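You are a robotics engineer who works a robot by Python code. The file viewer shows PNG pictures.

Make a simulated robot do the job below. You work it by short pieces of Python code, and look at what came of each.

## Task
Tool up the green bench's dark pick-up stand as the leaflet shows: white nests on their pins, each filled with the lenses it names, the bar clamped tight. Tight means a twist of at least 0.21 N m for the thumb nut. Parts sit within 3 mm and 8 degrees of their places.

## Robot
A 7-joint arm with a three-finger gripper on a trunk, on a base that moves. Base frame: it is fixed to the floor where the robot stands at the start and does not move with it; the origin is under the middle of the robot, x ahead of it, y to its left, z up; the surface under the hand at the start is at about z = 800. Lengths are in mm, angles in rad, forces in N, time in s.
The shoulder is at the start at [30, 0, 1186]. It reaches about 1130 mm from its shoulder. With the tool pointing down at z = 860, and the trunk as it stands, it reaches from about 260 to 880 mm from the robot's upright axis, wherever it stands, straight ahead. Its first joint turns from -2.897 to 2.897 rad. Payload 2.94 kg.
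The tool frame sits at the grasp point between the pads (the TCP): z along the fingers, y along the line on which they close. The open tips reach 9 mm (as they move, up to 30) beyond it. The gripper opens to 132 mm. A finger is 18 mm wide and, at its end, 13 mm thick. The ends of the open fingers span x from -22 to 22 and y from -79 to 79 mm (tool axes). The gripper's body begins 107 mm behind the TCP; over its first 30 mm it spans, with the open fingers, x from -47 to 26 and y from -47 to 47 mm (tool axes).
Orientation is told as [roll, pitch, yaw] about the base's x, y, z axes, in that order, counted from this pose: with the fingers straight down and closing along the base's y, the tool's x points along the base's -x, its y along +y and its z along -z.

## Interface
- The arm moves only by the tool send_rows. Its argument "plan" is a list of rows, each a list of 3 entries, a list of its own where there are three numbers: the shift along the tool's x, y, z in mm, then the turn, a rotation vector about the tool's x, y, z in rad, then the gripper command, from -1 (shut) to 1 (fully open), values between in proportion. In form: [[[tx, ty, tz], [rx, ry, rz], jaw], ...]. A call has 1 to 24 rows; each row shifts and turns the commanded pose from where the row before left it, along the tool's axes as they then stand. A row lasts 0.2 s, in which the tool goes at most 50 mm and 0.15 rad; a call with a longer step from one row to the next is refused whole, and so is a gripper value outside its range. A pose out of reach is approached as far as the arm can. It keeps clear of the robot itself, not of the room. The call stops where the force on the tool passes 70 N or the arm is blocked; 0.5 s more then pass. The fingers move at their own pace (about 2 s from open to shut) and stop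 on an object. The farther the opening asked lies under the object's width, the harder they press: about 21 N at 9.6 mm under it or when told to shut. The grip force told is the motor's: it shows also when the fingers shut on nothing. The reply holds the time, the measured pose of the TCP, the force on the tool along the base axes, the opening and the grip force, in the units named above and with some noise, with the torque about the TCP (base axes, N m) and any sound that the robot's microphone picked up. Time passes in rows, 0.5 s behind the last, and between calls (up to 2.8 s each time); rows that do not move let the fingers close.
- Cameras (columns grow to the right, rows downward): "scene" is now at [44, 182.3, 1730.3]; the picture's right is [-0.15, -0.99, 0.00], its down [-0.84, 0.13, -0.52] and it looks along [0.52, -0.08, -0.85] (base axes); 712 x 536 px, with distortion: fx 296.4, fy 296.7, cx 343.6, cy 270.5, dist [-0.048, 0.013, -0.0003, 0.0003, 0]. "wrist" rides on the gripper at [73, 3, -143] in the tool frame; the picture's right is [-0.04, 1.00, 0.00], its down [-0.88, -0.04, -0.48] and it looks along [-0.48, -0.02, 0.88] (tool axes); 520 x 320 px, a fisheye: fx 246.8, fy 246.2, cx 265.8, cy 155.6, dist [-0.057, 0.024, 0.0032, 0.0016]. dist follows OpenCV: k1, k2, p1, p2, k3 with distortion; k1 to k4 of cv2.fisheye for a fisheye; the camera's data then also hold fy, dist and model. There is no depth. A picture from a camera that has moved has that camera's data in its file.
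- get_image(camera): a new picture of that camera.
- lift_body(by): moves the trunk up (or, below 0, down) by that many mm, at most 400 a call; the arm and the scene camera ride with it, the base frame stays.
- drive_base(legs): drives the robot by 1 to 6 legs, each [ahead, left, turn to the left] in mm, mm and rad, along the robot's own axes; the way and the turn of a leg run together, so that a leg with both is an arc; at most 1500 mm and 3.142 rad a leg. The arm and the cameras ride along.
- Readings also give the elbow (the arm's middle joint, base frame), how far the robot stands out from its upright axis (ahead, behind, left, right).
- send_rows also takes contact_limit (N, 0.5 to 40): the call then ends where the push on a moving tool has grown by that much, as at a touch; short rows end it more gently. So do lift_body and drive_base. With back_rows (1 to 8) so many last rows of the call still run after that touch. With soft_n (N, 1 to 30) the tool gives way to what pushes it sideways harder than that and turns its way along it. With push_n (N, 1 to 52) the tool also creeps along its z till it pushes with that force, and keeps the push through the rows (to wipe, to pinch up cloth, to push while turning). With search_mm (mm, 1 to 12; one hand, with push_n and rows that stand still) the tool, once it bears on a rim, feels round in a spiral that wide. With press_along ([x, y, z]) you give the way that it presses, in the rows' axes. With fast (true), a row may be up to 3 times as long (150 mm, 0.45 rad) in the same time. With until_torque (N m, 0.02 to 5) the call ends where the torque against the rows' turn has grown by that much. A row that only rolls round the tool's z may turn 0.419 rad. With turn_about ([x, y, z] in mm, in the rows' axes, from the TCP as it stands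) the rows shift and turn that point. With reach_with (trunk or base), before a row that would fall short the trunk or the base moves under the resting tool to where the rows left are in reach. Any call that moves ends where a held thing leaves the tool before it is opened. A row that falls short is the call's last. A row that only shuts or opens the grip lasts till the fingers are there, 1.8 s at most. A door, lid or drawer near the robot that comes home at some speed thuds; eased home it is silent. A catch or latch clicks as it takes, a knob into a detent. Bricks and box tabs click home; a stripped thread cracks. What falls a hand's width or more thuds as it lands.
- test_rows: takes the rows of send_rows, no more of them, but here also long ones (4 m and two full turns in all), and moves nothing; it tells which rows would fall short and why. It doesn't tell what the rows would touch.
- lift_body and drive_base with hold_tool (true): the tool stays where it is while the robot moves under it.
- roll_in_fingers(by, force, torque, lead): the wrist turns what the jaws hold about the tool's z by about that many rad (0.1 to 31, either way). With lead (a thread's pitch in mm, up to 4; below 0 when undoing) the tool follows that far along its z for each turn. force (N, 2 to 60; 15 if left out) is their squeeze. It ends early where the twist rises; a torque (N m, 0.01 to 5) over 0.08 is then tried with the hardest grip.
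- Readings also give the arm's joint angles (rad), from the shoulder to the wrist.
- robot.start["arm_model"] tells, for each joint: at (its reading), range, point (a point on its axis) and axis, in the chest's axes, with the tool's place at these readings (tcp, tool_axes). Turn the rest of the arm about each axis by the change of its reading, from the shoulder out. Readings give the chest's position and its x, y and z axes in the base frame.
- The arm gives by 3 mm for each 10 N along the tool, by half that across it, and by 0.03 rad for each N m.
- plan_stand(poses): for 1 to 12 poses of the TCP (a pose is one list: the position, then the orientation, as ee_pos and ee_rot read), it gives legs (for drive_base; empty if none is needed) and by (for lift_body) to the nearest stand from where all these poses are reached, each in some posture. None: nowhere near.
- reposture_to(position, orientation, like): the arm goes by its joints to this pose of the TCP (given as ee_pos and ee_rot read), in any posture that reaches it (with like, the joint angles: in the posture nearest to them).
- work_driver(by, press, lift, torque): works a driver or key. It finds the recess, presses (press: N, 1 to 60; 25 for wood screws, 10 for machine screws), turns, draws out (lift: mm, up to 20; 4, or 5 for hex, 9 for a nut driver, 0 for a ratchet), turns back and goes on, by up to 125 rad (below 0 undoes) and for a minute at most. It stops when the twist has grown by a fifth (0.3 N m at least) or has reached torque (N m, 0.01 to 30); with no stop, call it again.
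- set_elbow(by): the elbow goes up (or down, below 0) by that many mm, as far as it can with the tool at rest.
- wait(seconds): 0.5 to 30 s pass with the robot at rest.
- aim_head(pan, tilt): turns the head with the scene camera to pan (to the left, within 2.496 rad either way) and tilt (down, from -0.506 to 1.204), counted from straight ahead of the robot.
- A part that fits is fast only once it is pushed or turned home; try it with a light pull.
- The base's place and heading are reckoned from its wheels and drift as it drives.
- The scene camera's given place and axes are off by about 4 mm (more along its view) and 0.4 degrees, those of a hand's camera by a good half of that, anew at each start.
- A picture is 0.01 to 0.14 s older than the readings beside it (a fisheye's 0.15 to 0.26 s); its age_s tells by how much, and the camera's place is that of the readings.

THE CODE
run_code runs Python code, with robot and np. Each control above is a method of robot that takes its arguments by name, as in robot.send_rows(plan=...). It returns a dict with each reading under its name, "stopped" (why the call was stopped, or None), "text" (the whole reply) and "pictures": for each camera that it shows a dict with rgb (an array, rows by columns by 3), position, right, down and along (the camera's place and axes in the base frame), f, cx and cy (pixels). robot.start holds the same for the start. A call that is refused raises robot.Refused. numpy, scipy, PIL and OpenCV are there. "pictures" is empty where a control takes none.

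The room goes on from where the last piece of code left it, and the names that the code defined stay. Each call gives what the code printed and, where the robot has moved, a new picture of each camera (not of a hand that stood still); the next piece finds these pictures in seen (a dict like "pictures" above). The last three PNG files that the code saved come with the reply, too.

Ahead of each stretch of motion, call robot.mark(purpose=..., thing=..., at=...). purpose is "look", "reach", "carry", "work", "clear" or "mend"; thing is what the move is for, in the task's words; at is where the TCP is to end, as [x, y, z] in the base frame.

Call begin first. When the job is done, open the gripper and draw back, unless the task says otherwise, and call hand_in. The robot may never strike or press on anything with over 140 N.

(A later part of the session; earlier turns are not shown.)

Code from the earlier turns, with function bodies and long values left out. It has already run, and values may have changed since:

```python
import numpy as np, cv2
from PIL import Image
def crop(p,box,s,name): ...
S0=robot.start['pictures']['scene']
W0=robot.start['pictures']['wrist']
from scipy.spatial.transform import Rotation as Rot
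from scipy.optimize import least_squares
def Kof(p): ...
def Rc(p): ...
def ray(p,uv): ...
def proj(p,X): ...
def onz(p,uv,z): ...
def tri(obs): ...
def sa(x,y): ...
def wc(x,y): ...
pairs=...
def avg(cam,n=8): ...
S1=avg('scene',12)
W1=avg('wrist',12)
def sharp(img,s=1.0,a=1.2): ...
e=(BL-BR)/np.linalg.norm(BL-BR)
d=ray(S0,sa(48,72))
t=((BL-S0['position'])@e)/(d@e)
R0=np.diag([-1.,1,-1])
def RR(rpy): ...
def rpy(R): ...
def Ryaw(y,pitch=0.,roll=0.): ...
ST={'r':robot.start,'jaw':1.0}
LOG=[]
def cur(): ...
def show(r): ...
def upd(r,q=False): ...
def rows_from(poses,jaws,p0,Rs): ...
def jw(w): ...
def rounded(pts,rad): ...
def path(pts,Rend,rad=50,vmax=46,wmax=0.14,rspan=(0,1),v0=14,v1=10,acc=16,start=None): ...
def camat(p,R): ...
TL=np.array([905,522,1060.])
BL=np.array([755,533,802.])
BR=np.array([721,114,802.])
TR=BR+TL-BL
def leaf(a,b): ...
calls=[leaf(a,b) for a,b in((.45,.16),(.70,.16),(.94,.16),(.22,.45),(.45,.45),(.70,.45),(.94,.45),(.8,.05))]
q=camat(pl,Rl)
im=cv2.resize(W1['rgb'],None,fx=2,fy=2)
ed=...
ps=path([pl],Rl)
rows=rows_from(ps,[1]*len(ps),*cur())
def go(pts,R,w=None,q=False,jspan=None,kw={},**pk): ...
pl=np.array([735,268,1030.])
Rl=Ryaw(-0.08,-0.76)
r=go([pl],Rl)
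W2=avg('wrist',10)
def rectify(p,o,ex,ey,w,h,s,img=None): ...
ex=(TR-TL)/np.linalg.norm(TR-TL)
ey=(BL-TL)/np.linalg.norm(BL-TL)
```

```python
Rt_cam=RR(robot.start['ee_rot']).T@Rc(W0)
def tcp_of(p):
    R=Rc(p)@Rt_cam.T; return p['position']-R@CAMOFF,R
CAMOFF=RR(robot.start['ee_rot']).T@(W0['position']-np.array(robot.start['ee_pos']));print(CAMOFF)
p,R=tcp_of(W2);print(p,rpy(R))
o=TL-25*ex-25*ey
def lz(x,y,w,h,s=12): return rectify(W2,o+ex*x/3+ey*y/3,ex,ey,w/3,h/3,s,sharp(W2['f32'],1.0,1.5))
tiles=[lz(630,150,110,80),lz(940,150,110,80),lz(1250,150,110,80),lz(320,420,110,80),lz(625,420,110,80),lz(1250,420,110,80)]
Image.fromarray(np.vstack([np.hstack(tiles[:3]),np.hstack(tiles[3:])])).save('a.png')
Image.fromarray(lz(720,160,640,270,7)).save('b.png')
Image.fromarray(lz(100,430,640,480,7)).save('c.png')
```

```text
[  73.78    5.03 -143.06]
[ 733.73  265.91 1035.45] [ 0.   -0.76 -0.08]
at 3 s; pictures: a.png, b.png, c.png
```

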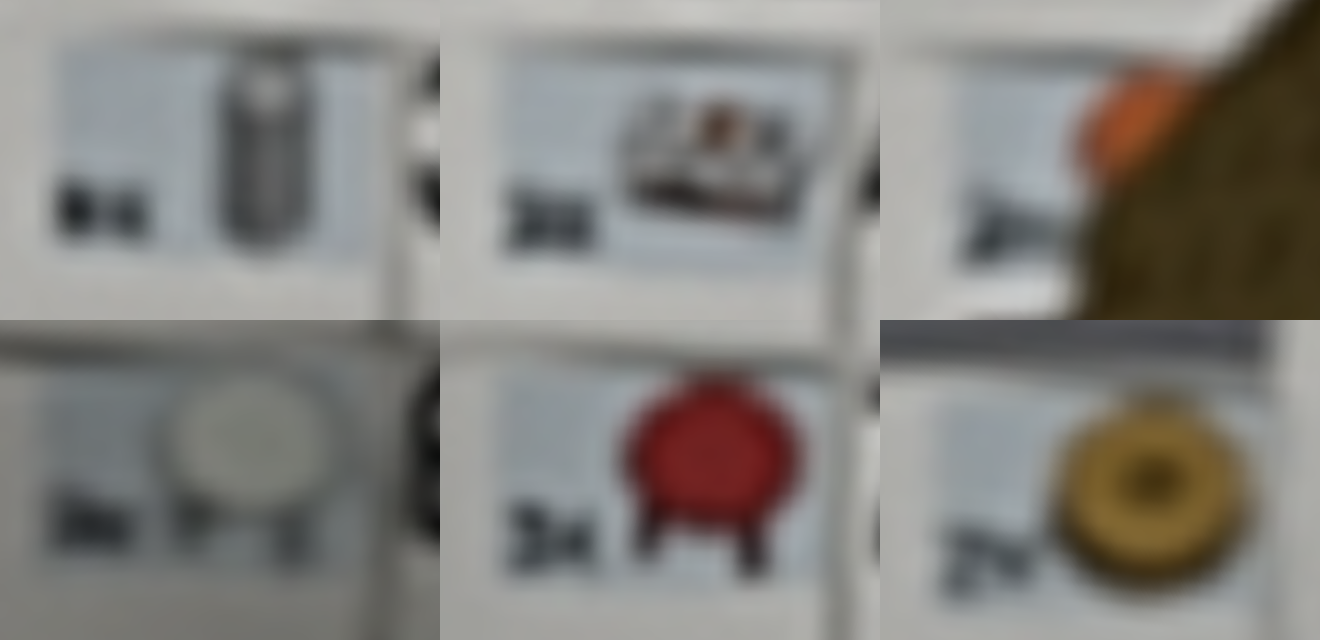

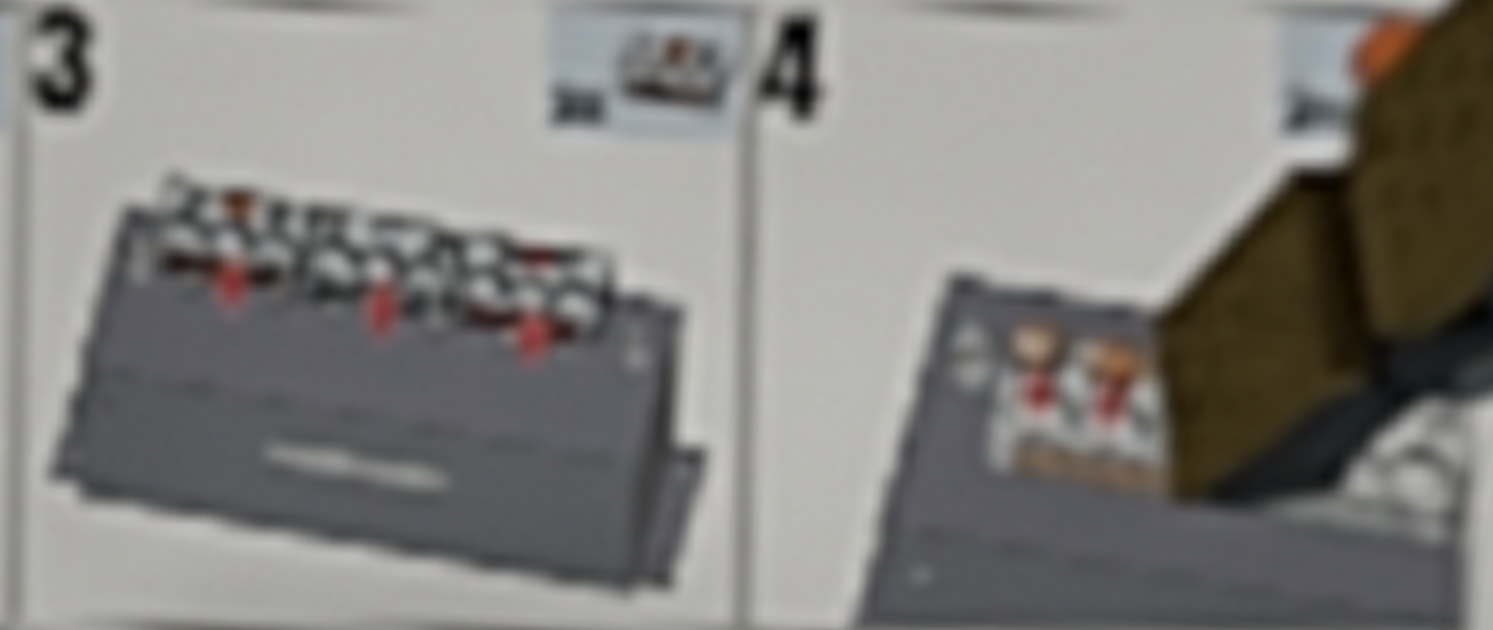

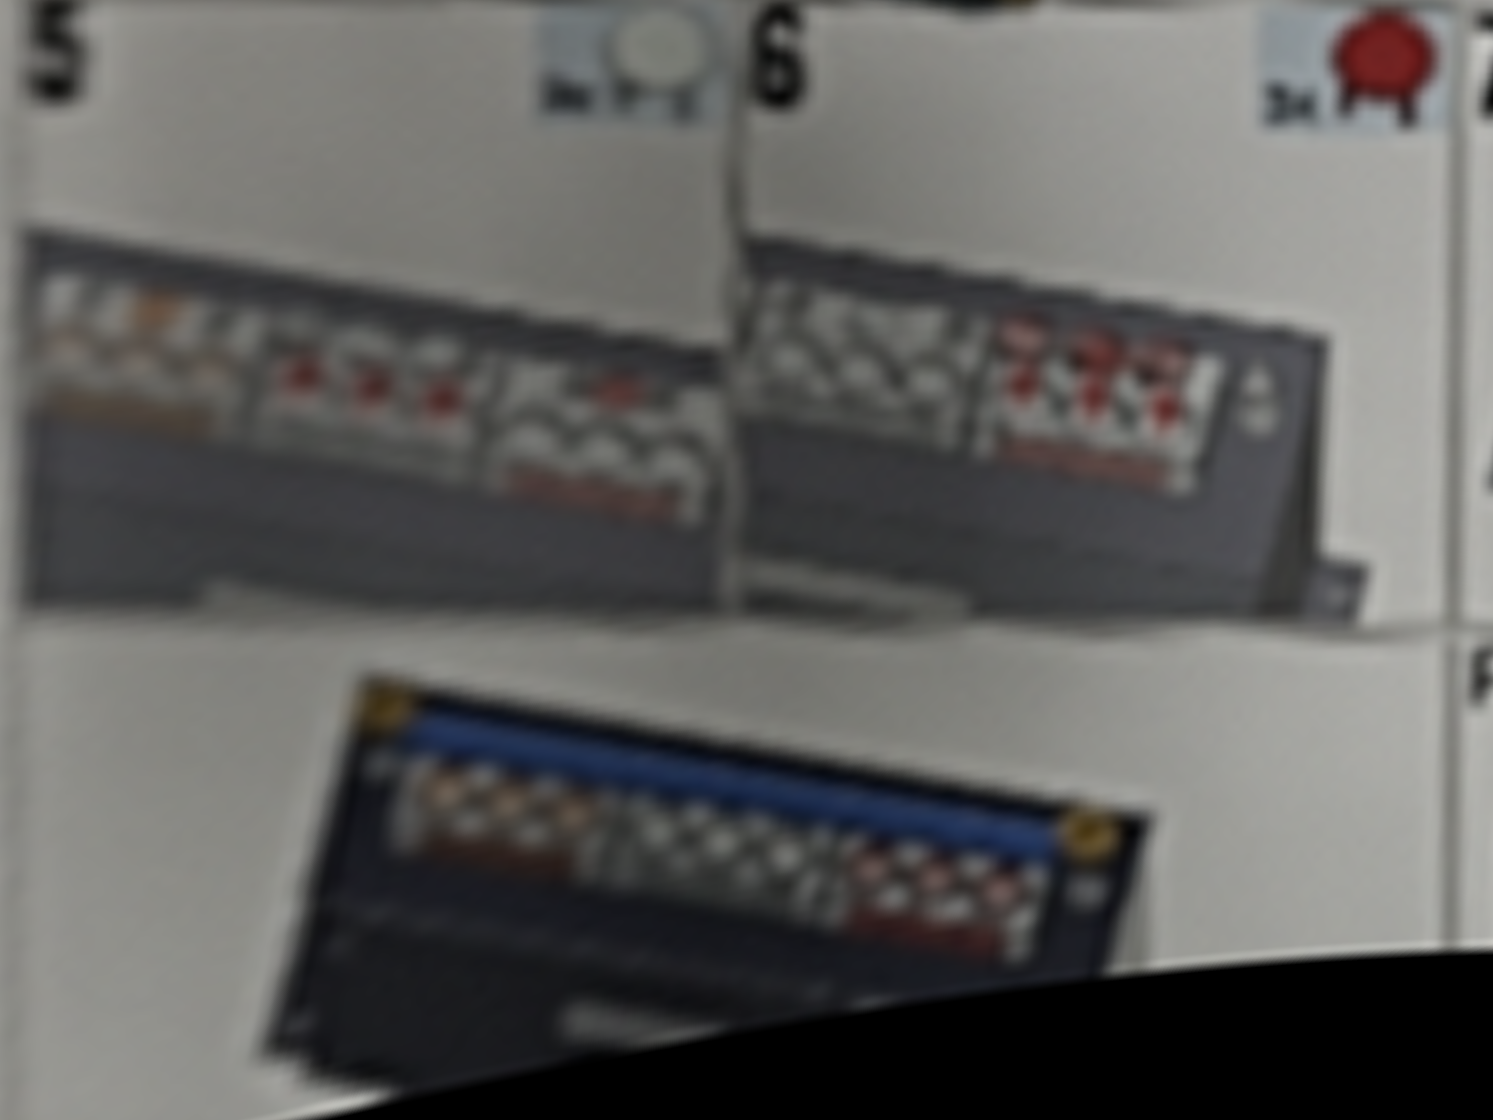

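```python
for i in range(6):
    r=robot.wait(seconds=0.5);p=robot.get_image(camera='wrist')['pictures']['wrist']
    R=RR(r['ee_rot'])
    print(r['ee_pos'],r['ee_rot'],r['joint angles'],p['position'],R.T@(p['position']-np.array(r['ee_pos'])),np.round(p['along'],4).tolist())
upd(r)
AM=robot.start['arm_model']
def fk(r):
    q=np.array(r['joint angles']);p=np.array(AM['tcp']);R=np.array(AM['tool_axes']).T
    for i in range(6,-1,-1):
        a=np.array(AM['axis'][i]);a/=np.linalg.norm(a);o=np.array(AM['point'][i]);M=Rot.from_rotvec(a*(q[i]-AM['at'][i])).as_matrix()
        p=o+M@(p-o);R=M@R
    C=np.array(r['chest axes']).T
    return np.array(r['chest position'])+C@p,C@R
print(fk(r)[0],rpy(fk(r)[1]),fk(robot.start)[0])
```

```text
[734.1, 268.6, 1036.6] [0.004, -0.761, -0.082] [-0.496, 0.248, 0.719, 1.386, -1.309, 0.398, 1.73] [ 582.8  283.4 1088.6] [  74.21    2.93 -142.47] [0.946, -0.0975, -0.3092]
[734.1, 268.6, 1036.5] [0.004, -0.761, -0.082] [-0.496, 0.248, 0.719, 1.386, -1.309, 0.398, 1.73] [ 582.8  283.4 1088.6] [  74.14    2.93 -142.55] [0.9459, -0.0975, -0.3093]
[734.1, 268.5, 1036.6] [0.004, -0.761, -0.082] [-0.496, 0.248, 0.719, 1.386, -1.309, 0.398, 1.73] [ 582.8  283.4 1088.6] [  74.22    3.03 -142.48] [0.946, -0.0975, -0.3092]
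[734.1, 268.5, 1036.6] [0.004, -0.761, -0.082] [-0.496, 0.248, 0.719, 1.386, -1.309, 0.398, 1.73] [ 582.8  283.4 1088.6] [  74.22    3.03 -142.48] [0.946, -0.0975, -0.3093]
[734.1, 268.5, 1036.5] [0.004, -0.761, -0.082] [-0.496, 0.248, 0.719, 1.386, -1.309, 0.398, 1.73] [ 582.8  283.4 1088.6] [  74.15    3.03 -142.55] [0.9459, -0.0975, -0.3093]
[734.1, 268.5, 1036.6] [0.004, -0.761, -0.082] [-0.496, 0.248, 0.719, 1.386, -1.309, 0.398, 1.73] [ 582.8  283.4 1088.6] [  74.22    3.03 -142.48] [0.946, -0.0976, -0.3093]
t 6.2 pos [734.1, 268.5, 1036.6] rot [0.004, -0.761, -0.082] F [-0.3, 0.1, -0.2] T [-0.03, 0.03, 0.0] w 132.0 ff 0.0 stop: None
   > mean force: [-0.05, -0.28, 0.25]
[ 730.71  265.57 1039.85] [ 0.01 -0.76 -0.09] [ 473.44  108.75 1178.55]
at 6 s; pictures: scene, wrist
```

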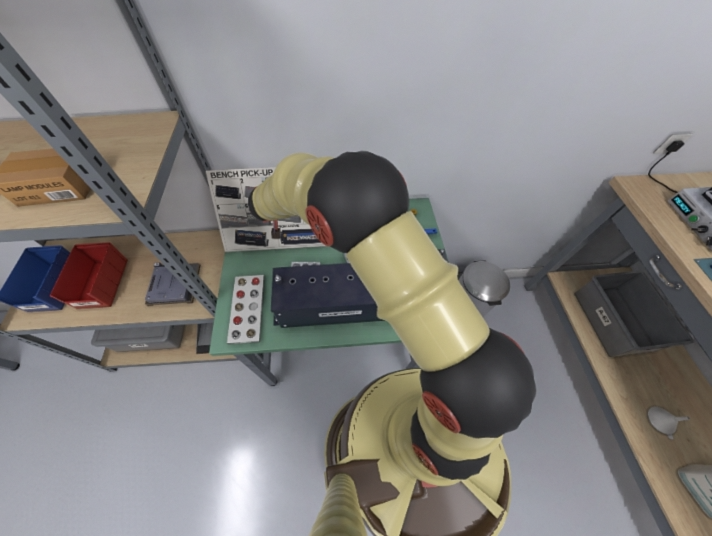

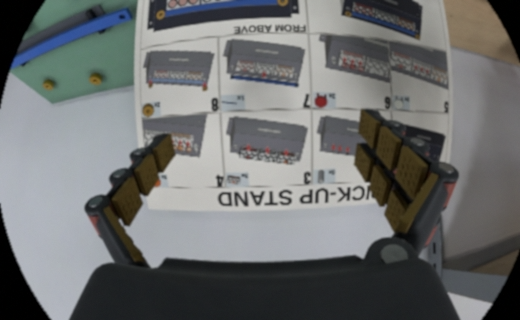

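```python
CAMOFF=np.array([74.,4,-142.8])
tgt=np.array([520,-20,1090.])
robot.mark(purpose='reach',thing='pin',at=[365,-250,900])
r=go([tgt],Ryaw(-0.08),w=70)
def snap(n=8,scene=False):
    p=avg('wrist',n);p['tcp']=cur();p['width']=ST['r']['width'];VIEWS.append(p)
    return p
VIEWS=[]
W1['tcp']=(np.array(robot.start['ee_pos']),RR(robot.start['ee_rot']));VIEWS+= [W1]
W3=snap();S3=avg('scene',6)
print(cur()[1].T@(W3['position']-cur()[0]))
crop(sharp(W3['f32']),(0,0,520,320),2.8,'a.png')
```

```text
t 8.8 pos [520.3, -21.1, 1089.9] rot [-0.002, -0.002, -0.083] F [0.1, -0.2, 0.4] T [-0.02, 0.0, -0.01] w 69.8 ff 0.1 stop: None
   > joints allow a turn about the tool's z of: [2.967, -2.967]
[  73.48    3.51 -143.25]
at 9 s; pictures: scene, wrist, a.png
```

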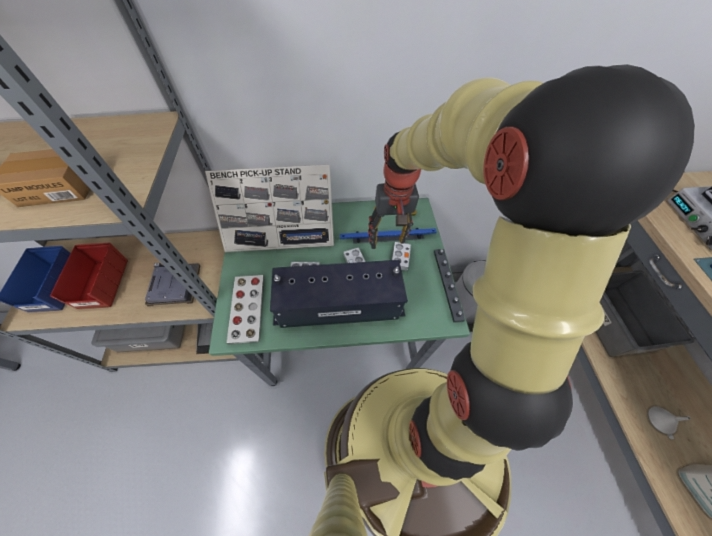

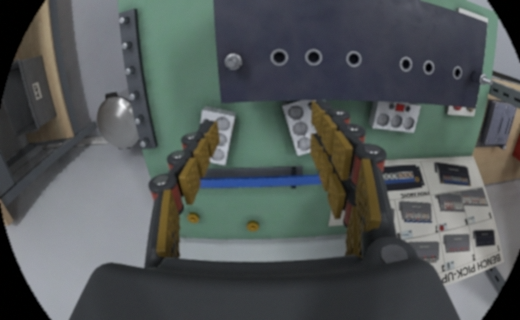

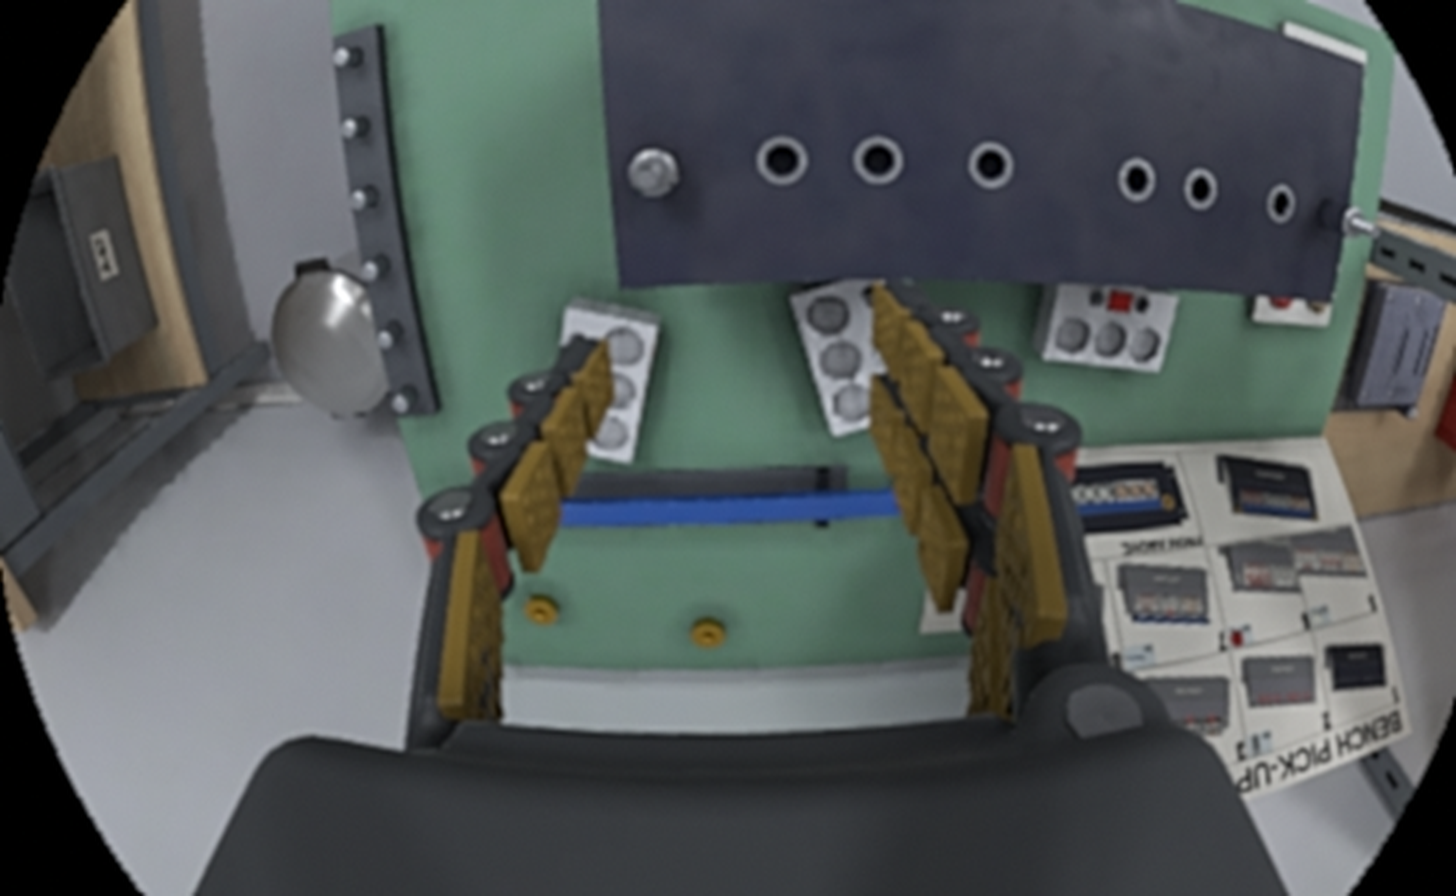

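```python
def zoom(p,c,half,s,img=None,grid=True,marks=()):
    hx,hy=(half,half) if np.ndim(half)==0 else half
    x0,y0=int(round(c[0]))-hx,int(round(c[1]))-hy
    src=sharp(p['f32'] if 'f32' in p else p['rgb'],1.0,1.0) if img is None else img
    M=np.array([[s,0,-x0*s],[0,s,-y0*s]],float)
    im=cv2.warpAffine(src,M,(2*hx*s,2*hy*s),flags=cv2.INTER_CUBIC)
    if grid:
        st=5 if s>=9 else 10
        for x in range((x0//st+1)*st,x0+2*hx,st):
            cv2.line(im,((x-x0)*s,0),((x-x0)*s,8),(255,255,0),1);cv2.putText(im,str(x),((x-x0)*s-12,20),0,0.4,(255,255,0),1)
        for y in range((y0//st+1)*st,y0+2*hy,st):
            cv2.line(im,(0,(y-y0)*s),(8,(y-y0)*s),(255,255,0),1);cv2.putText(im,str(y),(10,(y-y0)*s+4),0,0.4,(255,255,0),1)
    for m in marks:
        m=np.array(m)
        if m.ndim==1: cv2.drawMarker(im,tuple(int(round(t)) for t in (m-(x0,y0))*s),(255,0,255),0,9,1)
        else: cv2.polylines(im,[np.int32(np.round((m-(x0,y0))*s*16))],False,(255,0,255),1,cv2.LINE_AA,4)
    return im
def save(im,n): Image.fromarray(im).save(n)
def gray(p): return (p['f32'] if 'f32' in p else p['rgb'].astype(np.float32)).mean(2)
from scipy.ndimage import map_coordinates,gaussian_filter
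from scipy.optimize import minimize
def circ(c,r,n=48,N=(0,0,1)):
    N=np.array(N,float);N/=np.linalg.norm(N);a=np.cross([0,1,0],N);a/=np.linalg.norm(a);b=np.cross(N,a)
    t=np.linspace(0,2*np.pi,n);return np.array(c)+r*(np.cos(t)[:,None]*a+np.sin(t)[:,None]*b)
def samp(g,uv): return map_coordinates(g,[uv[...,1],uv[...,0]],order=3,mode='nearest',prefilter=False)
def ringfit(p,uv,z,r0=7.8,N=(0,0,1)):
    g=gray(p);c=onz(p,uv,z)
    f=lambda x:-samp(g,proj(p,circ([x[0],x[1],z],x[2],49,N)[:-1])).mean()
    x=minimize(f,[c[0],c[1],r0],method='Nelder-Mead',options=dict(xatol=.01,fatol=.001,initial_simplex=np.array([c[0],c[1],r0])+np.r_[np.zeros((1,3)),np.eye(3)])).x
    return proj(p,[x[0],x[1],z]),x[2]
def w3(x,y): return ((x+.5)/2.8-.5,(y+.5)/2.8-.5)
h3={'h1':(1281,203),'h2':(1200,188),'h3':(1136,179),'h4':(990,165),'h5':(878,160),'h6':(782,160)}
OBS={}
for k,v in h3.items():
    a,ra=ringfit(W1,wc(*pairs[k][1]),950);b,rb=ringfit(W3,w3(*v),950);c,rc=ringfit(S1,sa(*pairs[k][0]),950)
    OBS[k]=[(W1,a),(W3,b)];X,e=tri(OBS[k]);print(k,X,e,ra,rb,proj(S1,X)-c)
o3={'stand_fr':(620,288),'nut':(541,609),'pin1':(344,57),'pin6':(401,402),'studR':(651,172)}
for k,v in o3.items(): print(k,*tri([(W1,wc(*pairs[k][1])),(W3,w3(*v))]))
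print('nut2',*tri([(W1,wc(420,752)),(W3,w3(708,632))]))
print('stand_nl',*tri([(W1,wc(1119,163)),(W3,w3(1366,63))]))
save(np.hstack([zoom(W3,(135,80),(30,80),6),zoom(W1,(112,88),(30,80),6),zoom(S3,(450,285),(30,80),6)]),'a.png')
save(np.vstack([np.hstack([zoom(W3,(233,62),25,12),zoom(W3,(482,80),25,12)]),np.hstack([zoom(W1,(161,90),25,12),zoom(W1,(388,100),25,12)])]),'b.png')
```

```text
h1 [496.68 264.13 947.16] [array([0.1, 0.4]), array([-0.1, -0.5])] 8.507733128843217 8.574509043168884 [1.92 2.4 ]
h2 [491.54 204.31 947.49] [array([0.1, 0.4]), array([-0.1, -0.5])] 8.589238350263015 8.499583943397024 [1.88 2.39]
h3 [488.3  164.5  947.65] [array([0.1, 0.4]), array([-0.1, -0.5])] 8.63296969668556 8.496653477827973 [1.93 2.47]
h4 [481.98  88.99 947.79] [array([0.1, 0.4]), array([-0.1, -0.5])] 8.612489920910939 8.523285792834937 [1.92 2.67]
h5 [477.81  39.37 947.51] [array([0.1, 0.4]), array([-0.2, -0.5])] 8.5259520490534 8.54498477947172 [1.78 2.88]
h6 [474.54  -0.41 947.29] [array([0.1, 0.3]), array([-0.2, -0.5])] 8.512114790793916 8.573322358925244 [1.79 2.95]
stand_fr [520.47 -75.64 948.16] [array([0.1, 0.3]), array([-0.2, -0.5])]
nut [ 831.27 -242.88  799.72] [array([ 0. , -0.1]), array([-0. ,  0.1])]
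pin1 [ 355.47 -268.29  813.45] [array([-0.1, -0.1]), array([0.2, 0.1])]
pin6 [ 605.69 -279.97  830.35] [array([-0. , -0.1]), array([0. , 0.1])]
studR [470.02 -50.41 972.7 ] [array([0.1, 0.3]), array([-0.2, -0.4])]
nut2 [867.98 -97.65 802.7 ] [array([ 0. , -0.2]), array([-0. ,  0.2])]
stand_nl [411.4  330.03 950.84] [array([0.1, 0.5]), array([-0.1, -0.5])]
at 9 s; pictures: a.png, b.png
```

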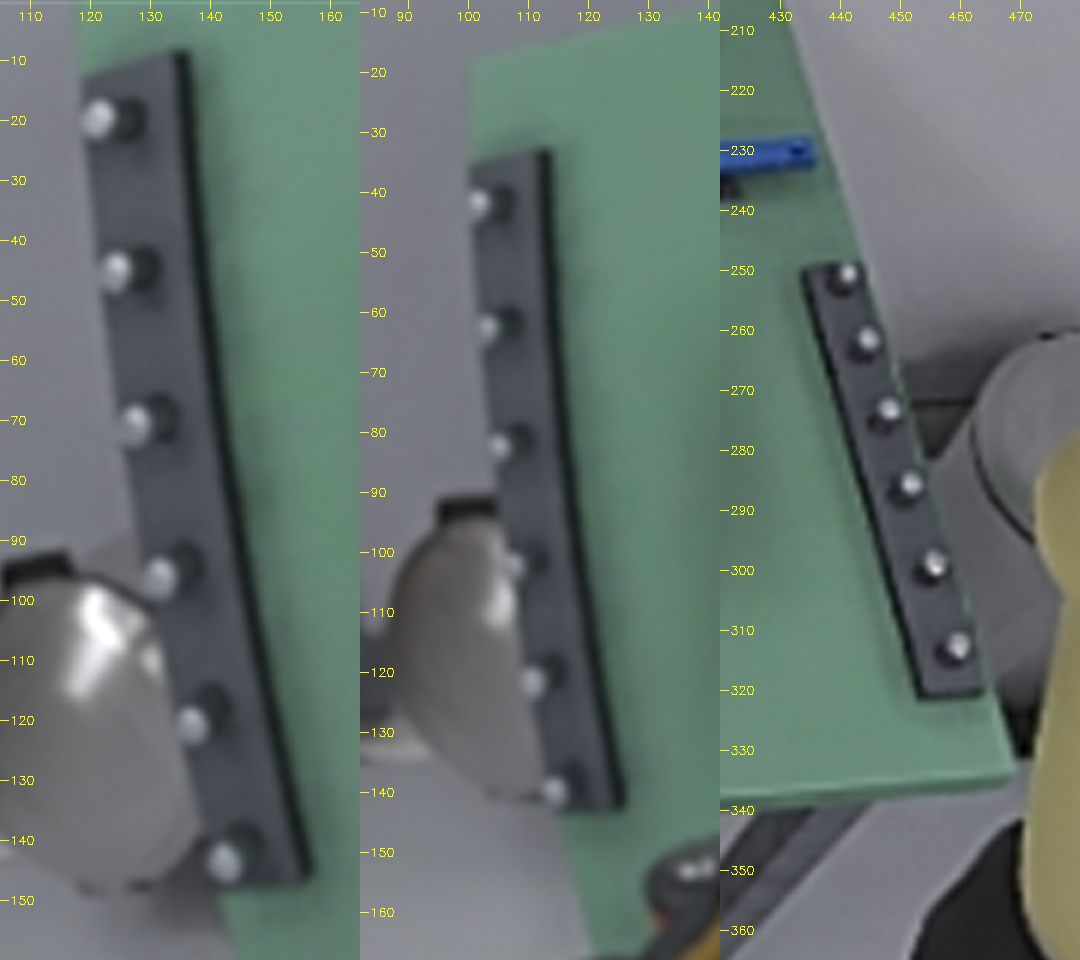

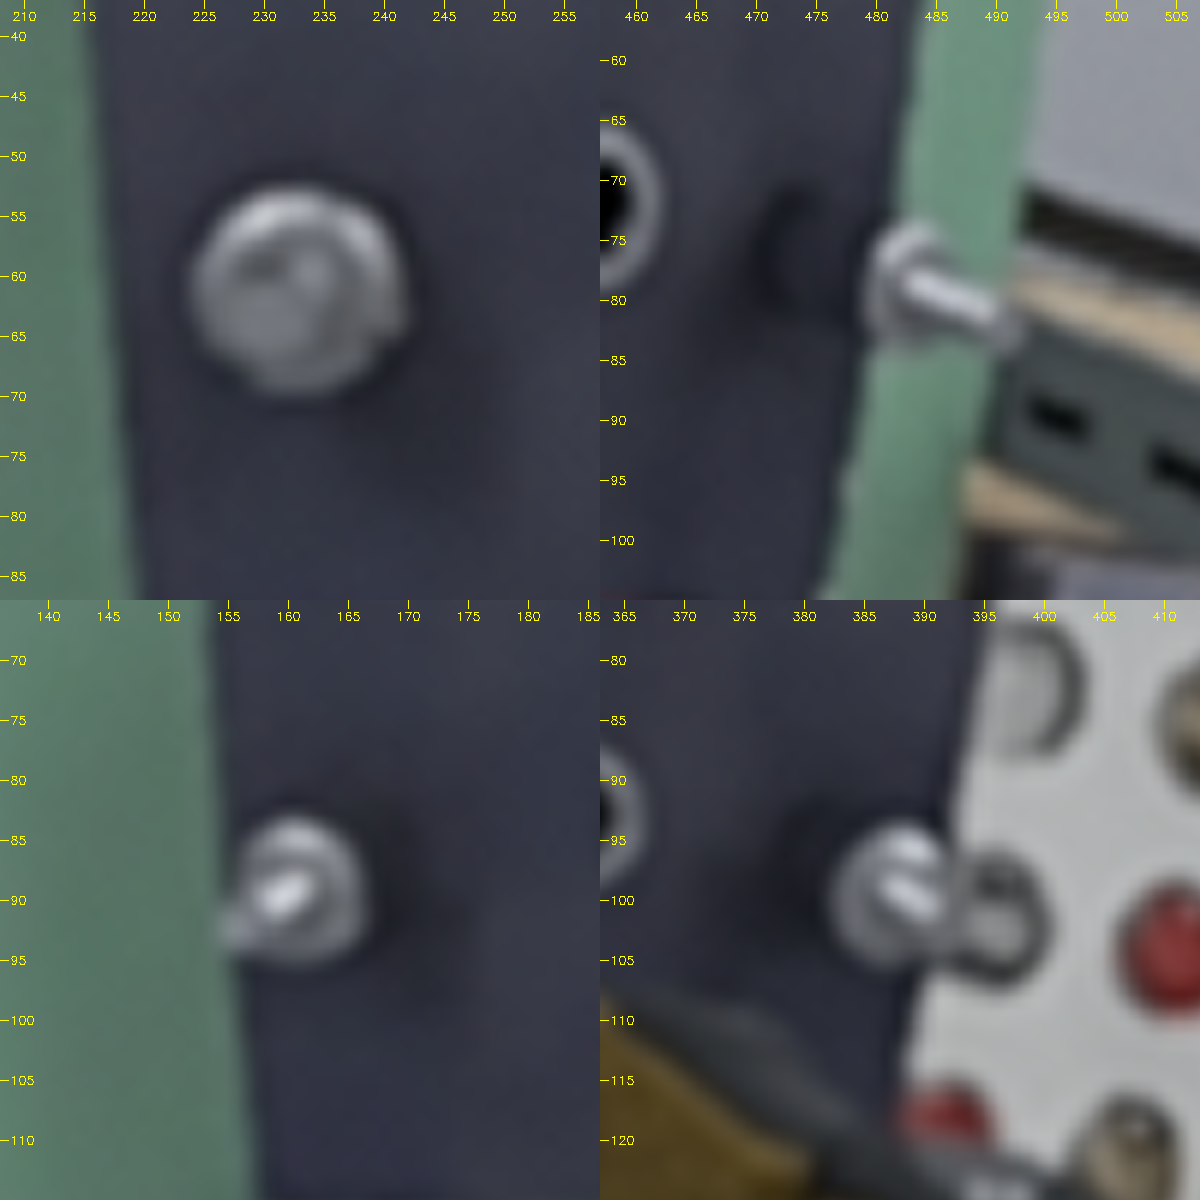

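```python
H={k:tri(OBS[k])[0] for k in OBS}
YAW=-0.0835
r=go([[365,-255,1030],[355,-268,900]],Ryaw(YAW),w=30,rad=110)
W4=snap();S4=avg('scene',6)
print(cur()[1].T@(W4['position']-cur()[0]))
save(zoom(W4,(260,130),(110,130),4),'a.png')
save(zoom(S4,(455,280),(60,60),8),'b.png')
```

```text
t 12.1 pos [352.2, -267.7, 896.3] rot [0.0, 0.002, -0.084] F [-0.4, 0.4, 0.4] T [0.01, 0.0, -0.03] w 30.0 ff 0.1 stop: None
   > joints allow a turn about the tool's z of: [3.491, -2.269]
[  72.71    3.23 -143.45]
at 12 s; pictures: scene, wrist, a.png, b.png
```

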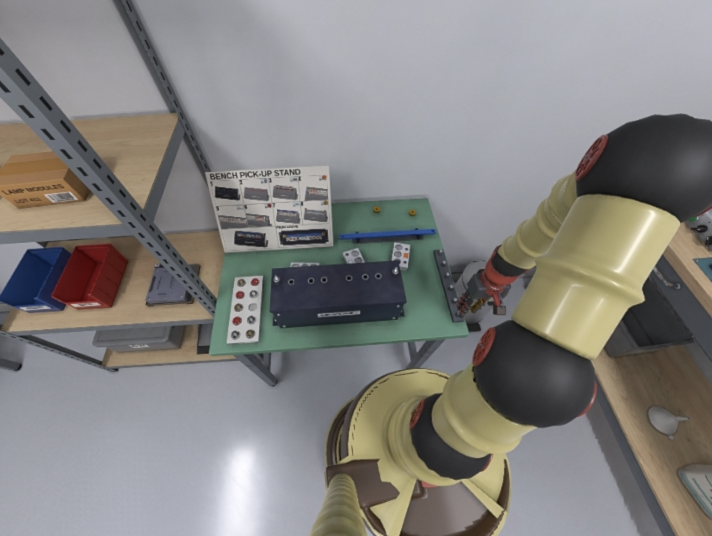

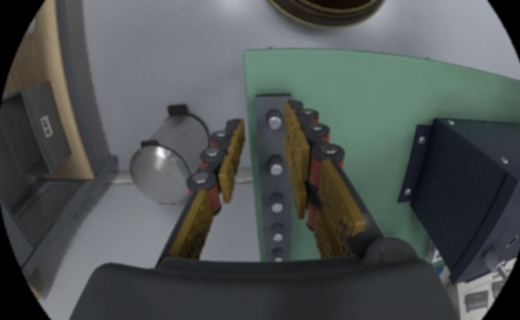

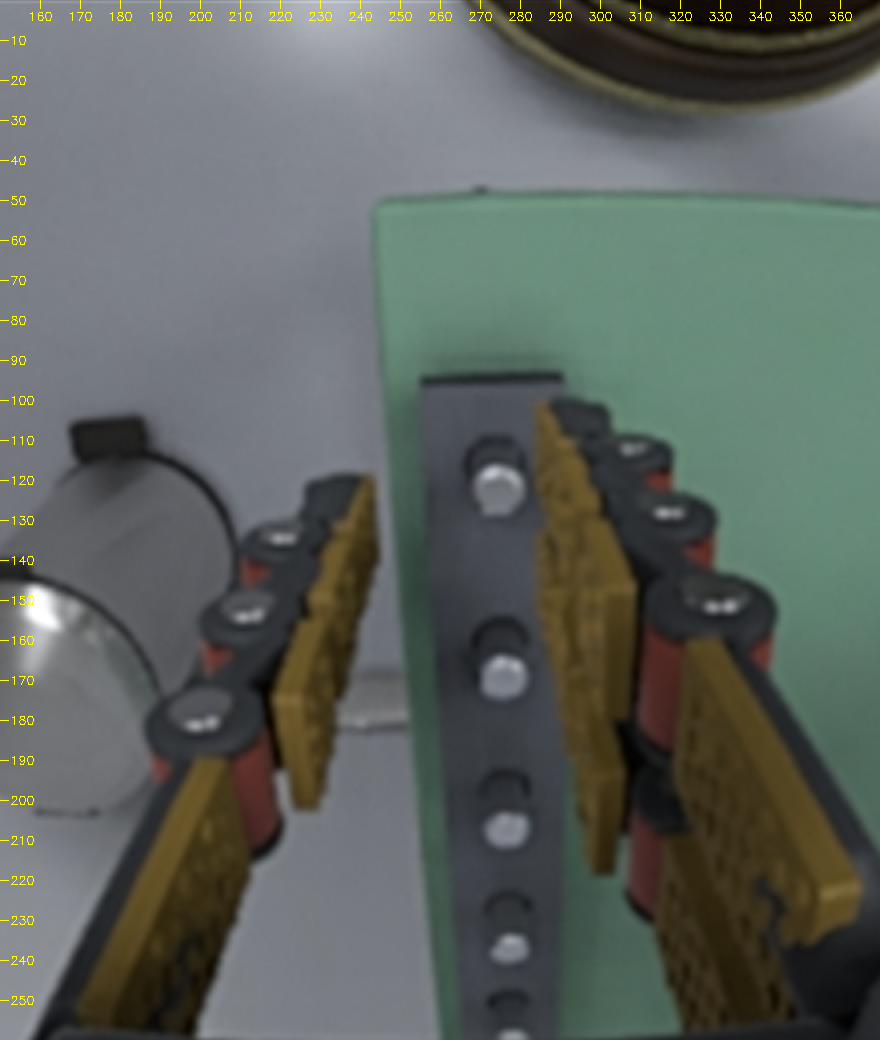

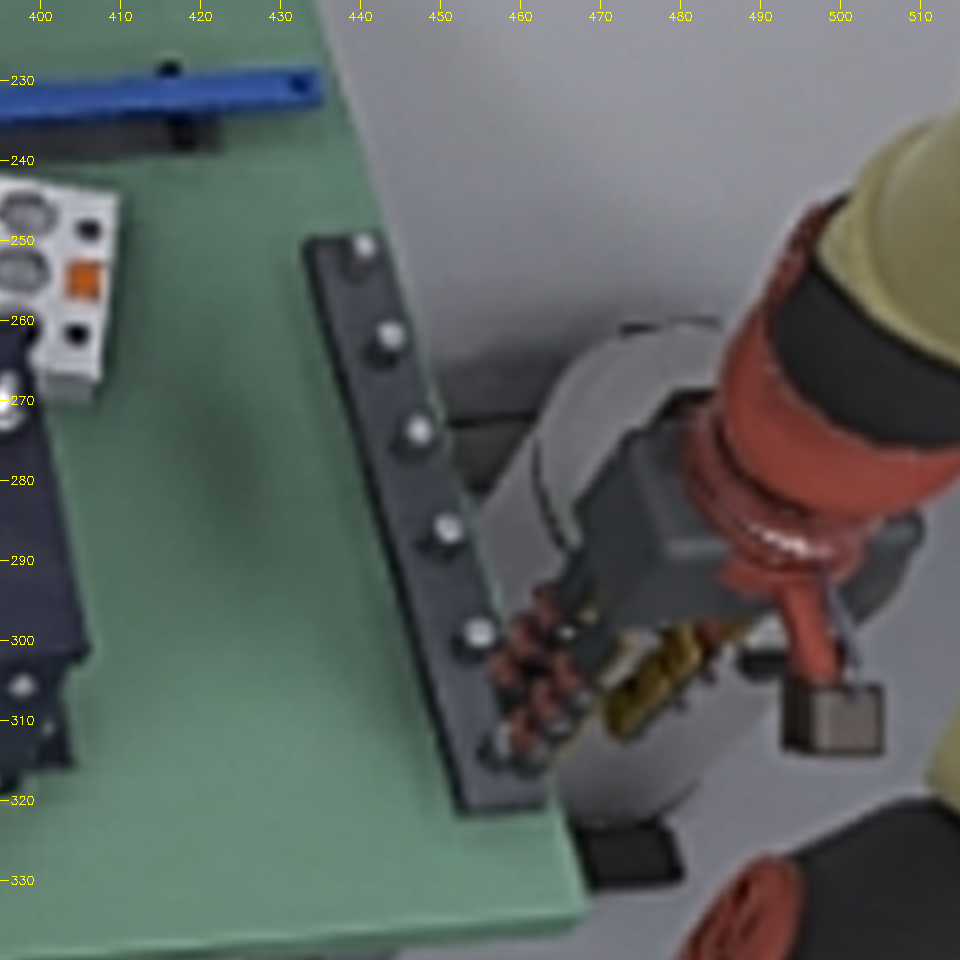

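```python
p4=[(274.5,122.3),(275.8,169.5),(276.7,207.5),(277.3,237)]
p3=[(121.5,19.5),(124.5,45),(127.5,70.8),(131.7,96),(137,121),(142.7,143.7)]
p1=[(101.7,41.6),(103.3,62.5),(105.2,82.2),(107.7,102),(110.7,121.5),(114.3,139.6)]
for i in range(4): print(i,*tri([(W4,p4[i]),(W3,p3[i]),(W1,p1[i])]))
print('strip corner',*tri([(W4,(290.6,96)),(W3,(134,8.5)),(W1,(111.5,33.3))]))
print('strip corner2',*tri([(W4,(255.2,96.6)),(W3,(118.5,13)),(W1,(100.3,35.5))]))
print('bench corner',*tri([(W4,(244,51)),(W1,(100.5,19.5))]))
# fingertips in the tool frame, from known x or y
def toolray(uv):
    q=dict(W0);q['position']=CAMOFF.copy();q['right'],q['down'],q['along']=Rt_cam.T;return q,ray(q,uv)
TC=toolray((0,0))[0]
def onax(p,uv,ax,val):
    d=ray(p,uv);o=p['position'];return o+d*(val-o[ax])/d[ax]
for nm,uv,x in(('thumb tip near',(243.3,118.5),9),('thumb tip far',(245,138),-9),('fingerA tip near',(284,100.5),22),('thumb pad3 top near',(225.5,174),9),('thumb pad3 top far',(230,202),-9)):
    print(nm,onax(TC,uv,0,x),onax(TC,uv,1,-15 if 'thumb' in nm else 15))
save(np.hstack([zoom(W4,(265,150),(55,60),8),zoom(W4,(275,140),(15,40),12)]),'a.png')
```

```text
0 [ 357.58 -259.4   830.6 ] [array([ 0.7, -1.7]), array([0.4, 0.1]), array([-0.6,  0.6])]
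1 [ 407.77 -263.44  829.98] [array([ 0.9, -1.5]), array([0.1, 0.4]), array([-0.5,  0.4])]
2 [ 456.62 -267.67  830.89] [array([ 0.8, -1.4]), array([ 0.2, -0.1]), array([-0.6,  0.7])]
3 [ 505.9  -272.03  830.95] [array([ 0.5, -0.9]), array([ 0.2, -0.2]), array([-0.5,  0.5])]
strip corner [ 341.41 -241.54  809.14] [array([ 0.3, -0.5]), array([0.3, 0.4]), array([-0.3, -0.1])]
strip corner2 [ 337.88 -275.66  811.1 ] [array([-0.1,  0. ]), array([0.5, 0.1]), array([-0.4, -0.1])]
bench corner [ 294.23 -281.64  793.69] [array([-0.3,  1. ]), array([ 0.1, -0.4])]
thumb tip near [  9.   -16.69  39.66] [ 14.31 -15.    24.76]
thumb tip far [ -9.   -16.93  41.95] [ -1.35 -15.    24.93]
fingerA tip near [22.   15.64 41.03] [24.87 15.   30.89]
thumb pad3 top near [  9.   -19.01 -40.65] [ 20.32 -15.   -58.44]
thumb pad3 top far [ -9.   -19.   -40.72] [  5.45 -15.   -58.49]
at 12 s; pictures: a.png
```

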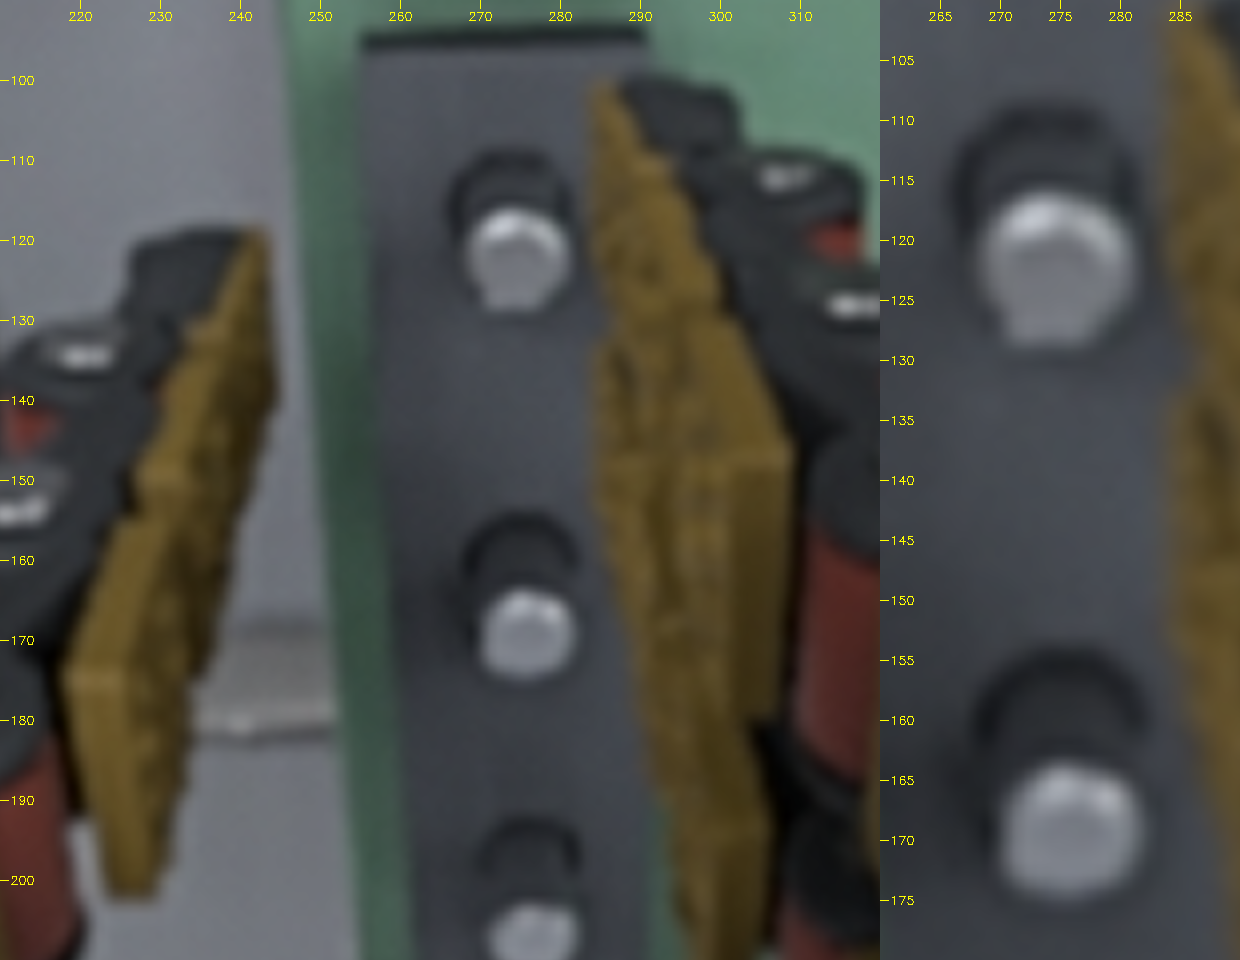

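```python
W2['tcp']=(np.array([734.0,268.2,1036.5]),RR([0.005,-0.763,-0.08]))
spec=dict(right=[-0.04,1,0],down=[-.88,-.04,-.48],along=[-.48,-.02,.88])
for W in (W1,W2,W3,W4):
    p,R=W['tcp'];M=R.T@Rc(W);print(R.T@(W['position']-p),np.round(Rot.from_matrix(M@Rt_cam.T).as_rotvec()*1000,1))
print(np.round(Rt_cam,4).tolist())
for L in LOG: print(L['ee_pos'],L['robot x, y, heading'],L['chest position'],L['chest axes'][2],np.array(L['ee_pos'])-fk(L)[0])
save(np.hstack([zoom(W1,(135,200),(60,75),6),zoom(W1,(400,180),(60,75),6)]),'a.png')
save(np.hstack([zoom(W3,(185,170),(50,75),6),zoom(W3,(345,170),(50,75),6)]),'b.png')
```

```text
[  73.78    5.03 -143.06] [-0.  0. -0.]
[  74.06    3.37 -142.61] [3.6 3.5 1.7]
[  73.48    3.51 -143.25] [-0.5  2.5 -2.4]
[  72.71    3.23 -143.45] [-2.2  1.5 -1.1]
[[-0.0443, -0.8778, -0.4769], [0.999, -0.0387, -0.0216], [0.0005, -0.4774, 0.8787]]
[734.0, 268.2, 1036.5] [3.3, 0.4, 0.005] [5.1, 3.2, 1185.5] [0.0046, 0.0029, 1.0] [ 3.91  2.5  -2.33]
[734.1, 268.5, 1036.6] [3.3, 0.4, 0.005] [5.3, 3.3, 1185.4] [0.0047, 0.003, 1.0] [ 3.39  2.93 -3.25]
[520.3, -21.1, 1089.9] [3.3, 0.4, 0.005] [4.0, 1.3, 1185.9] [0.004, 0.0009, 1.0] [ 5.77  1.68 -2.55]
[352.2, -267.7, 896.3] [3.3, 0.4, 0.005] [4.7, -1.7, 1189.2] [0.0033, -0.0013, 1.0] [ 1.84  1.31 -3.21]
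at 12 s; pictures: a.png, b.png
```

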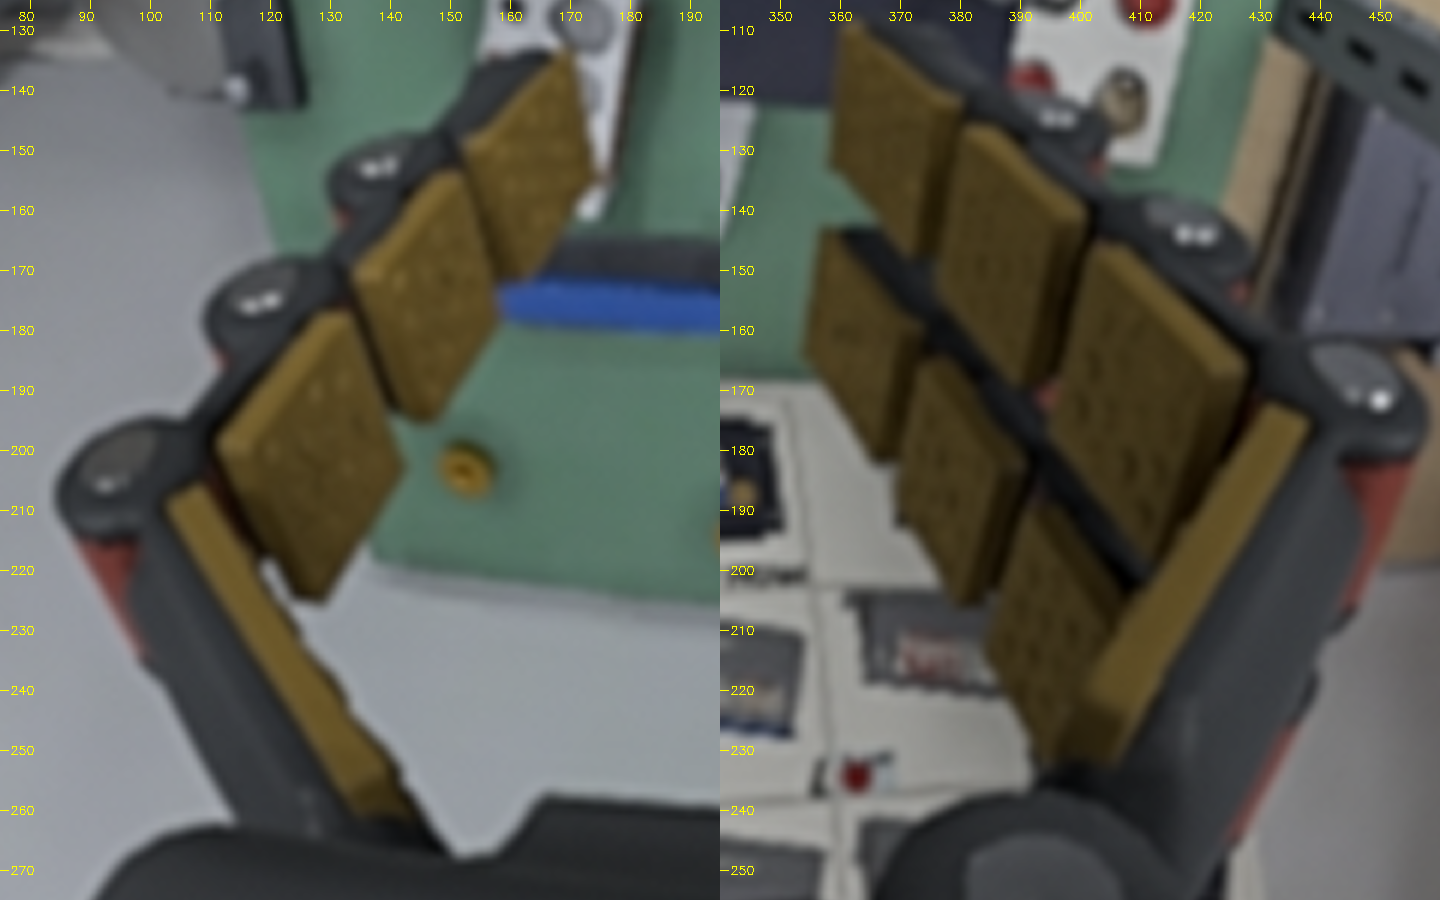

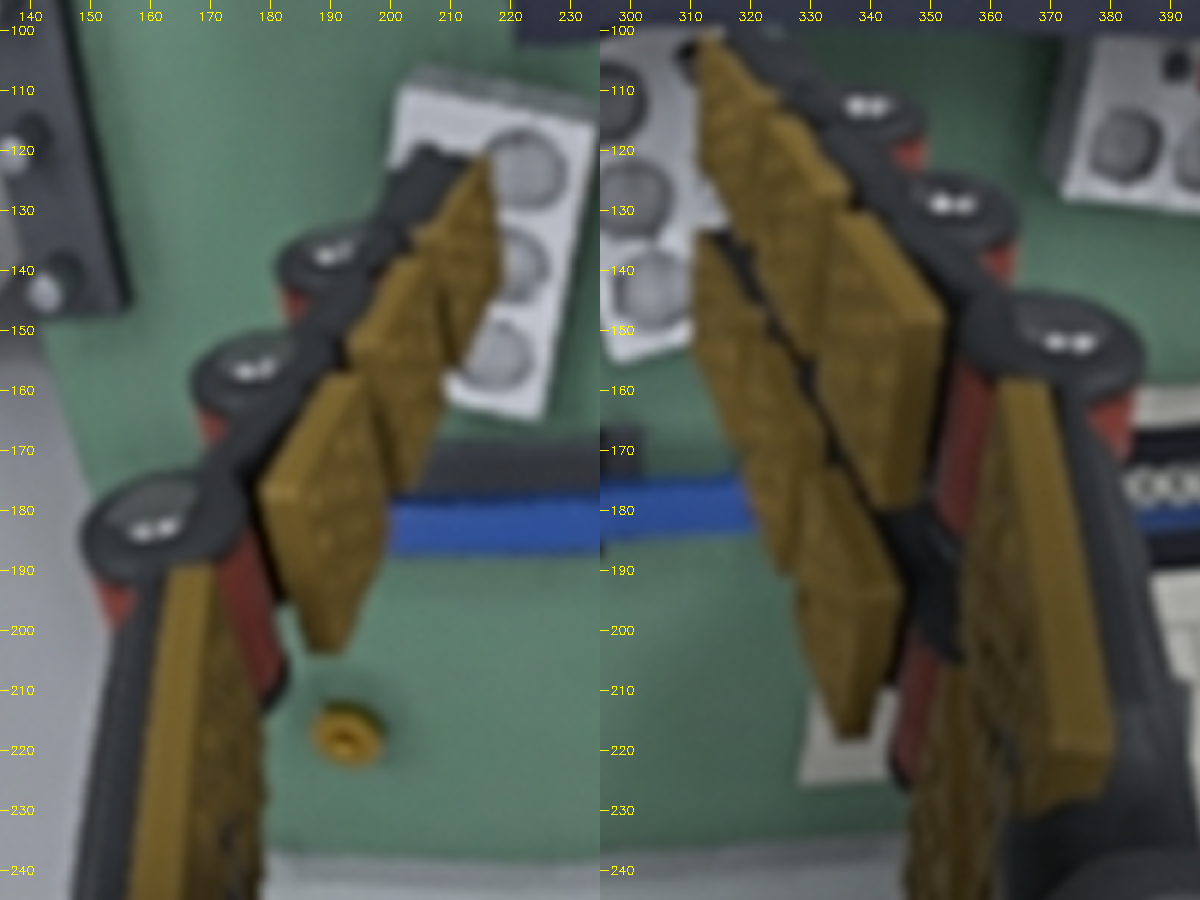

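```python
FT={132:[(169.5,134),(175,155),(361,109),(358,132),(357,143),(354,164)],69.8:[(216.5,120),(219,141),(311,101),(311,123),(310.5,133.5),(310,152)],30:[(243.3,118.5),(245,138),(284,100.5),(284,123),(284,132),(284,150)]}
Rt_nom=Rot.from_rotvec([0.0002,0.0019,-0.0005]).as_matrix()@Rt_cam;OFF_nom=np.array([73.4,3.4,-143.1])
def toolcam(x):
    q={k:W0[k] for k in('f','fy','cx','cy','dist','model')};q['position']=OFF_nom+x[:3];q['right'],q['down'],q['along']=(Rot.from_rotvec(x[3:6]).as_matrix()@Rt_nom).T;return q
def fres(x,zs,e):
    q=toolcam(x);out=[]
    for (w,uv),z in zip(FT.items(),zs):
        h=w/2+e[1];X=[(9+e[0],-h,z),(-9-e[0],-h,z),(22+e[0],h,z),(4-e[0],h,z),(-4+e[0],h,z),(-22-e[0],h,z)]
        out.append((proj(q,X)-uv).ravel()/0.7)
    return np.concatenate(out)
f=lambda x:np.r_[fres(x,x[6:9],x[9:11]),x[:3]/2.5,x[3:6]/0.004,(x[6]-9)/1.,x[9:11]/0.7]
s=least_squares(f,np.r_[np.zeros(6),9,28,29,0,0]);print(s.x[:3],s.x[3:6]*1000,s.x[6:]);print(s.fun[:36].reshape(-1,2).T*.7)
print(np.sqrt(np.diag(np.linalg.inv(s.jac.T@s.jac))))
```

```text
[-2.78  0.96  0.27] [ 0.02 -1.48 -2.08] [ 8.96 29.44 32.8  -0.46  0.52]
[[ 0.46 -0.4  -0.55  0.05 -0.36 -0.25  0.21  0.34  0.31 -0.2  -0.06 -0.37 -0.16 -0.16 -0.08  0.28  0.42  0.61]
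 [ 0.09  0.16  0.21  0.12  0.47 -0.1   0.91  0.27 -0.38 -0.77 -0.48  0.62 -0.56  0.35 -0.63 -1.67  0.06  1.55]]
[0.69 0.73 1.18 0.   0.   0.   0.94 1.21 1.28 0.14 0.24]
at 12 s; pictures: none, as the robot has not moved
```

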